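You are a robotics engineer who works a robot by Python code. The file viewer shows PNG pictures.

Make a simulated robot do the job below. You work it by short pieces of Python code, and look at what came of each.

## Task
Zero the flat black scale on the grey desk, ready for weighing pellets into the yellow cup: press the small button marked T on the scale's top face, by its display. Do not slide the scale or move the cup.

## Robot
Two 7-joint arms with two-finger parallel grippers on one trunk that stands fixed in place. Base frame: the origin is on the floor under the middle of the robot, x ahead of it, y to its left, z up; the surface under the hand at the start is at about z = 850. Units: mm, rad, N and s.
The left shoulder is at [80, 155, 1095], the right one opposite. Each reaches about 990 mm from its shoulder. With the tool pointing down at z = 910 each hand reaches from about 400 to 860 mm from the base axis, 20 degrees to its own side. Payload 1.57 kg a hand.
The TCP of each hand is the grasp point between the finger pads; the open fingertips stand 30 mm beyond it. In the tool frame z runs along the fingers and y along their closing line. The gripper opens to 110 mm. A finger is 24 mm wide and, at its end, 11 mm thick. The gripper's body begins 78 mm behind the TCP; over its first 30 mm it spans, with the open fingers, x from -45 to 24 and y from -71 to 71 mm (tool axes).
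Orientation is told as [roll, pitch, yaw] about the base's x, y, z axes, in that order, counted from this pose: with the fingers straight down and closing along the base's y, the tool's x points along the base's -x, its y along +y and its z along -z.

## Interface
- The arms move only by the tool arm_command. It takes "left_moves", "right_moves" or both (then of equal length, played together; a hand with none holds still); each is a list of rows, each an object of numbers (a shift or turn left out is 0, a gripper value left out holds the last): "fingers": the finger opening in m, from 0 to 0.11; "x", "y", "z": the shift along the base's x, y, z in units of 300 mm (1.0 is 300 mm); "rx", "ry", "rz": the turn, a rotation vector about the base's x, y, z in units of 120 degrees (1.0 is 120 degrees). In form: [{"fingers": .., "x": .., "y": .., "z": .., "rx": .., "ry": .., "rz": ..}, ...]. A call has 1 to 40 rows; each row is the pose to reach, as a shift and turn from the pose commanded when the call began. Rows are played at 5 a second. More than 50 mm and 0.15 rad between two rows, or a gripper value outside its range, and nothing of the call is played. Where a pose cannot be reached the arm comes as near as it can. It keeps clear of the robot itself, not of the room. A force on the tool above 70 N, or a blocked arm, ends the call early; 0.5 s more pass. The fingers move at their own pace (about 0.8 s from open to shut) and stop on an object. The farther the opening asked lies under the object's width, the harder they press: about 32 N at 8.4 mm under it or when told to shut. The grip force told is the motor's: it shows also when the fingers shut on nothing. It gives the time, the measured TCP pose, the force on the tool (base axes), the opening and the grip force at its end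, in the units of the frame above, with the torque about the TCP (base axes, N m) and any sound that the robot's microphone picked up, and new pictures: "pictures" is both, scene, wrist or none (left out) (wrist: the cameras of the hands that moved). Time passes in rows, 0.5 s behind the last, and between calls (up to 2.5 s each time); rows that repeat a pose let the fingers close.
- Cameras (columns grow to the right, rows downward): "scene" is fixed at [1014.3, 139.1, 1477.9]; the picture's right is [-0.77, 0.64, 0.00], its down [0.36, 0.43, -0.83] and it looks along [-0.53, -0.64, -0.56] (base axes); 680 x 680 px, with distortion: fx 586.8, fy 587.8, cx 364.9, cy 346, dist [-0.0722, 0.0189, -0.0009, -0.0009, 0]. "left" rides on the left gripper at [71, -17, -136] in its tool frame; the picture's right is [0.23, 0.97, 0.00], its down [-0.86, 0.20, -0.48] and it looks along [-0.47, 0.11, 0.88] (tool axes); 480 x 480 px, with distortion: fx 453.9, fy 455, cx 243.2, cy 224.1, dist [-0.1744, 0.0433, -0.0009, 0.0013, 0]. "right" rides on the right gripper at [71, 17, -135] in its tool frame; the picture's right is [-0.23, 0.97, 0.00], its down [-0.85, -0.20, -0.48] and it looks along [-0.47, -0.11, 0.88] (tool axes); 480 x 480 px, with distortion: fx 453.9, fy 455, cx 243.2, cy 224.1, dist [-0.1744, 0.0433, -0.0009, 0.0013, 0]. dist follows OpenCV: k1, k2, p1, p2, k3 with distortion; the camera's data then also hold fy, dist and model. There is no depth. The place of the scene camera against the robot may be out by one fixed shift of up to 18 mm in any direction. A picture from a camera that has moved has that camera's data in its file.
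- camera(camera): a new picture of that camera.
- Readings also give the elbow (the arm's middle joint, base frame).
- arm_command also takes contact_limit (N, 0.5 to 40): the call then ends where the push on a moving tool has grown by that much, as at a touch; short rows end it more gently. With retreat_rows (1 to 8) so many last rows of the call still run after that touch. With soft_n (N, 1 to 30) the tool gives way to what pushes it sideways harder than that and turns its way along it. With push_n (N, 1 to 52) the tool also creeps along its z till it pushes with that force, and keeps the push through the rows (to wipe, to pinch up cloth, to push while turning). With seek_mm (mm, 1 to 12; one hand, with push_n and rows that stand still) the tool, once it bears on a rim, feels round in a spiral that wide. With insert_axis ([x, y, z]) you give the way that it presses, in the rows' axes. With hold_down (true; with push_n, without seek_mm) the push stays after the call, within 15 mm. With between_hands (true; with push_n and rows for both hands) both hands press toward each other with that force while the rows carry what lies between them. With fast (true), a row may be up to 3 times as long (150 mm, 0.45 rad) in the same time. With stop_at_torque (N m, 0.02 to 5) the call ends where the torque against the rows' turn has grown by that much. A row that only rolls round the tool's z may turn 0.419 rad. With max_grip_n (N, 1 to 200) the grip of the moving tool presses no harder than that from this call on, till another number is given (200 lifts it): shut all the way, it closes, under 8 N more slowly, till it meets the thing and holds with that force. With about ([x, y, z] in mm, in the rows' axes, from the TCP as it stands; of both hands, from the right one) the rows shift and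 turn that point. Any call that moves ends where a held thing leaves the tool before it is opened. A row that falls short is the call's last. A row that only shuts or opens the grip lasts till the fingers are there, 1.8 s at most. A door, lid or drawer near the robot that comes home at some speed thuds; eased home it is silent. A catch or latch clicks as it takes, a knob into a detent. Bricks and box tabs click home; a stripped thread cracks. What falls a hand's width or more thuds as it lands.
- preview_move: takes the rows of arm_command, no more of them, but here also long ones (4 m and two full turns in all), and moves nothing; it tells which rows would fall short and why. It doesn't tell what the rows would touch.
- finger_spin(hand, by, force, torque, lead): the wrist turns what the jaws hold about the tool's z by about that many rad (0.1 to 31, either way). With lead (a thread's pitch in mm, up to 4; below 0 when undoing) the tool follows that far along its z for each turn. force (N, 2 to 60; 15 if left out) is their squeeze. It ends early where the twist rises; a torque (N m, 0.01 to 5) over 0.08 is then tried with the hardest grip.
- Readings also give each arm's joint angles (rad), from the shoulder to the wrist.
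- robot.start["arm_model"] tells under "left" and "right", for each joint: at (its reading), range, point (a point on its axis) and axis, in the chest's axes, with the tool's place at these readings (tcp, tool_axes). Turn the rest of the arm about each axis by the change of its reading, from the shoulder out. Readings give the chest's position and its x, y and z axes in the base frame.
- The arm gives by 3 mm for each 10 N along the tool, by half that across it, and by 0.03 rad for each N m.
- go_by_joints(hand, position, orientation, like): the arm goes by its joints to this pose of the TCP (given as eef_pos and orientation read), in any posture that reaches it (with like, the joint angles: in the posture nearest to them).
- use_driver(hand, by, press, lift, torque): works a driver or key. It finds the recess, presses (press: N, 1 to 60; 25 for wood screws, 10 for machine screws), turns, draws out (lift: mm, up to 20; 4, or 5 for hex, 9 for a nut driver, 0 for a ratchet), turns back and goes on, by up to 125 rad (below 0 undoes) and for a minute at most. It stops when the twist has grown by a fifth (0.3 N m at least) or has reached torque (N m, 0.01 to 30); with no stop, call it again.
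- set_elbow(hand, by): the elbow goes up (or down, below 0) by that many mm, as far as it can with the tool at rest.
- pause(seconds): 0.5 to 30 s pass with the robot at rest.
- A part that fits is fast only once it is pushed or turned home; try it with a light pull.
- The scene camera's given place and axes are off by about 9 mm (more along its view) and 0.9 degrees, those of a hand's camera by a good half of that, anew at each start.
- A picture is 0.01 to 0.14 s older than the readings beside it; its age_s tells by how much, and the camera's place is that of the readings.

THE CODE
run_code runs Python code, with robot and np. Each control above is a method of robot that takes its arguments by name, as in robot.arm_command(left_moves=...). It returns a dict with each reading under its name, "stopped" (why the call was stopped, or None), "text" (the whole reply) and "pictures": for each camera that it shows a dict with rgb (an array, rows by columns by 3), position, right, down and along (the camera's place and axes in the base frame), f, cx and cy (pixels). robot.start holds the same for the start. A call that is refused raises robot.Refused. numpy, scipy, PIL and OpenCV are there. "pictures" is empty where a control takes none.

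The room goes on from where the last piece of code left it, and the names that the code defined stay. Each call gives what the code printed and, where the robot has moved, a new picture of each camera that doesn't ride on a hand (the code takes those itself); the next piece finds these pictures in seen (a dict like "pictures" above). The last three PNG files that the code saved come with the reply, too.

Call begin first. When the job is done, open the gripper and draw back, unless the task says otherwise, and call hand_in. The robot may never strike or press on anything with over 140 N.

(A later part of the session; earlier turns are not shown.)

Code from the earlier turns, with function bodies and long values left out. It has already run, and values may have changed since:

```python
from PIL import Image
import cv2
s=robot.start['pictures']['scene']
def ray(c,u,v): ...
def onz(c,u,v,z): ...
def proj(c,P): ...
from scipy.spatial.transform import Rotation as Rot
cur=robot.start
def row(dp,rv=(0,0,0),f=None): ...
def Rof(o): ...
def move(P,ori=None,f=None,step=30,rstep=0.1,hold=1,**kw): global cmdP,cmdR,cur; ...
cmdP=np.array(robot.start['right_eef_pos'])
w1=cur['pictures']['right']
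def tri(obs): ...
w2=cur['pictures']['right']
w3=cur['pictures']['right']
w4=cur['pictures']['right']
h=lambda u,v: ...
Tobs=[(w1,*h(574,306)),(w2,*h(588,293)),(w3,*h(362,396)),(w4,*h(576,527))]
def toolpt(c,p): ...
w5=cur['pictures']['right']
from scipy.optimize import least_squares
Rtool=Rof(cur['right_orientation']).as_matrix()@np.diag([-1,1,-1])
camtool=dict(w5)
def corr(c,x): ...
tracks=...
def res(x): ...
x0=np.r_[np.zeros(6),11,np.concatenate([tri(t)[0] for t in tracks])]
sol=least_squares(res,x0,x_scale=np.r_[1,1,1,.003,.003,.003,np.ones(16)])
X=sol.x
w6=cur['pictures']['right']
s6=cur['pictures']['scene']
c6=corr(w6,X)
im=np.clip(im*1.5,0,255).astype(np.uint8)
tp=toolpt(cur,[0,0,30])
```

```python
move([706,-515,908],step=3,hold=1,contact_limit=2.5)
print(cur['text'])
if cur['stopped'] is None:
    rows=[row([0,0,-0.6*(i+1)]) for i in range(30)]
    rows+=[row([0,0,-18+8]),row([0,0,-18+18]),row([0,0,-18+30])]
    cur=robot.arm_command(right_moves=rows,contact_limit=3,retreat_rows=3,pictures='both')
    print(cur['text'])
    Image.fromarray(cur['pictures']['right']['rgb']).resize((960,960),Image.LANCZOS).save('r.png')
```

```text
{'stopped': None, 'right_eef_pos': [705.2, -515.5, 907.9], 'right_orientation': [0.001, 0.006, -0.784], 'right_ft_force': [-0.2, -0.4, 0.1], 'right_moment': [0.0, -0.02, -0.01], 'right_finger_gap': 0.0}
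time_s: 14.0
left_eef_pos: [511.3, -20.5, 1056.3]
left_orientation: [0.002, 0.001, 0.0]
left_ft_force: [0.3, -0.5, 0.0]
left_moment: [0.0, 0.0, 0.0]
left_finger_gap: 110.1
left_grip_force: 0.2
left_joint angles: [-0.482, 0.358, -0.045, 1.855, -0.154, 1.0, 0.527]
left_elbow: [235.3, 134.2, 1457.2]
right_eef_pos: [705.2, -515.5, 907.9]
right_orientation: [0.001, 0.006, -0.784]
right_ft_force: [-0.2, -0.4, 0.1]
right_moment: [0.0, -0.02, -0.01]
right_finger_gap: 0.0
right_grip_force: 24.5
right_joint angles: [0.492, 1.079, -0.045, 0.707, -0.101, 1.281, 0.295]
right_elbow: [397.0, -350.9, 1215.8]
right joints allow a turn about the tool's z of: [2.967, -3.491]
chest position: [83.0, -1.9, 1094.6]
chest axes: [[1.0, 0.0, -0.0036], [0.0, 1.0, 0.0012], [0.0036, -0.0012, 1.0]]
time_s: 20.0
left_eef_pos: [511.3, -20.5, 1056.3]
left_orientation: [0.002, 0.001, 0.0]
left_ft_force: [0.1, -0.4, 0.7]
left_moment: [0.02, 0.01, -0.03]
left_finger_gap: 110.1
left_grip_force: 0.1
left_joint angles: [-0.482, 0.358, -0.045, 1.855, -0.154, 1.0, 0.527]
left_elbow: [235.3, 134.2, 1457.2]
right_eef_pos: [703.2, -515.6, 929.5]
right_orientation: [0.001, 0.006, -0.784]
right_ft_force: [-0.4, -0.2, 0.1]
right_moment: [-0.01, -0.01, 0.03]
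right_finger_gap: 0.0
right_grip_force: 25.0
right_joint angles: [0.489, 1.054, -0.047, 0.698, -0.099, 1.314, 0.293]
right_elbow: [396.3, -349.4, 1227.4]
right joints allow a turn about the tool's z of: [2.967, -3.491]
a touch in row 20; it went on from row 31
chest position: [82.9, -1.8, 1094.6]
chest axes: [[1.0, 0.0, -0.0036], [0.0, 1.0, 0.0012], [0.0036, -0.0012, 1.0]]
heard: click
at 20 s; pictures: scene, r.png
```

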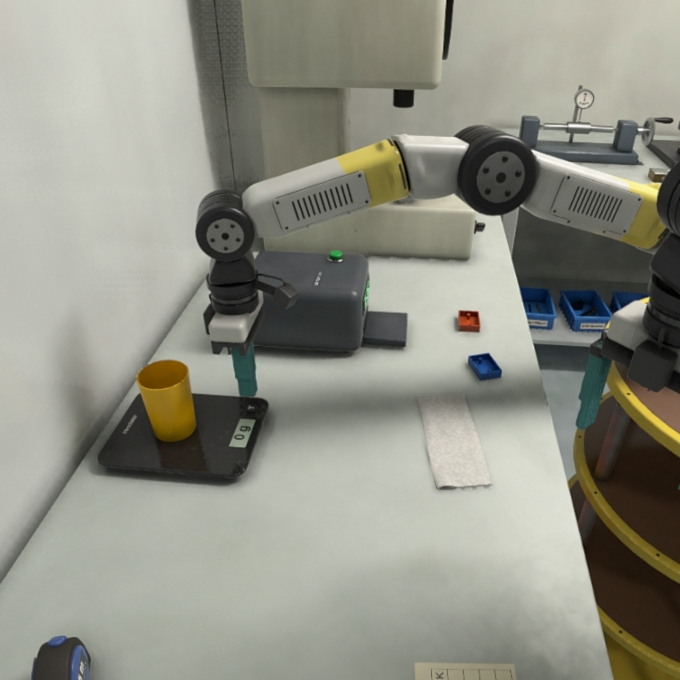

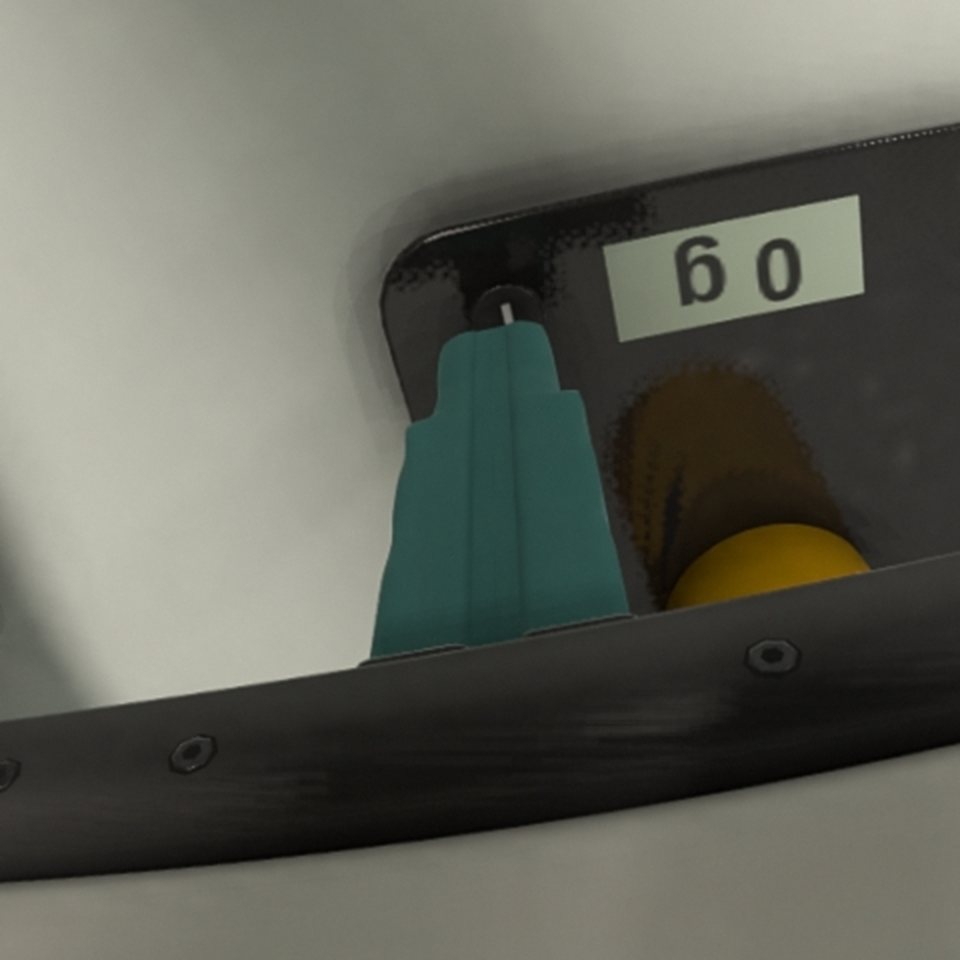

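```python
cmdP=np.array(cur['right_eef_pos'])
move([680,-495,1050])
move([520,-410,1100],f=0.11,hold=4)
robot.pause(seconds=5)
e=robot.camera(camera='scene')['pictures']['scene']
a=Image.fromarray(s['rgb']).crop((80,340,300,500)).resize((660,480),Image.LANCZOS)
b=Image.fromarray(e['rgb']).crop((80,340,300,500)).resize((660,480),Image.LANCZOS)
Image.fromarray(np.hstack([a,b])).save('a.png')
```

```text
{'stopped': None, 'right_eef_pos': [680.7, -495.9, 1048.9], 'right_orientation': [0.001, 0.006, -0.784], 'right_ft_force': [0.5, 0.4, -0.4], 'right_moment': [-0.04, -0.04, 0.0], 'right_finger_gap': 0.0}
{'stopped': None, 'right_eef_pos': [519.6, -409.0, 1098.2], 'right_orientation': [0.003, -0.002, -0.782], 'right_ft_force': [0.1, 0.7, 0.4], 'right_moment': [-0.02, 0.03, 0.0], 'right_finger_gap': 110.0}
at 29 s; pictures: scene, a.png
```

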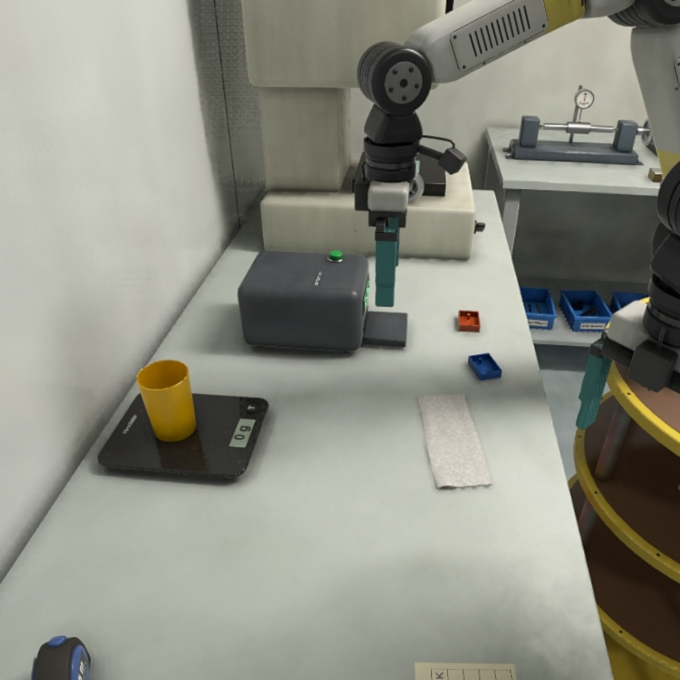

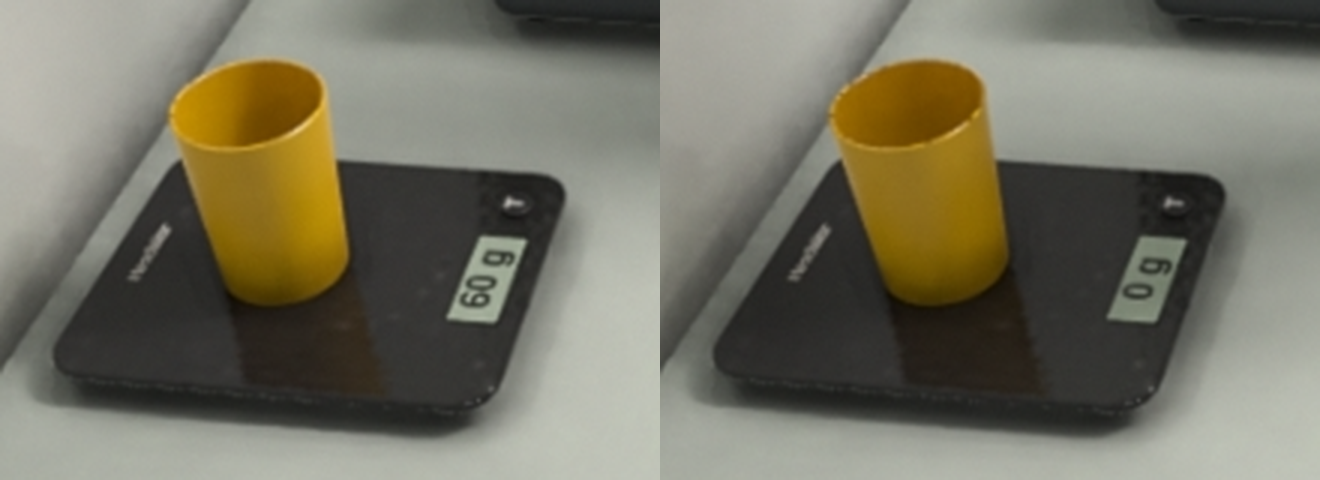

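Request:
hand_in()

```text
Handed in.
```

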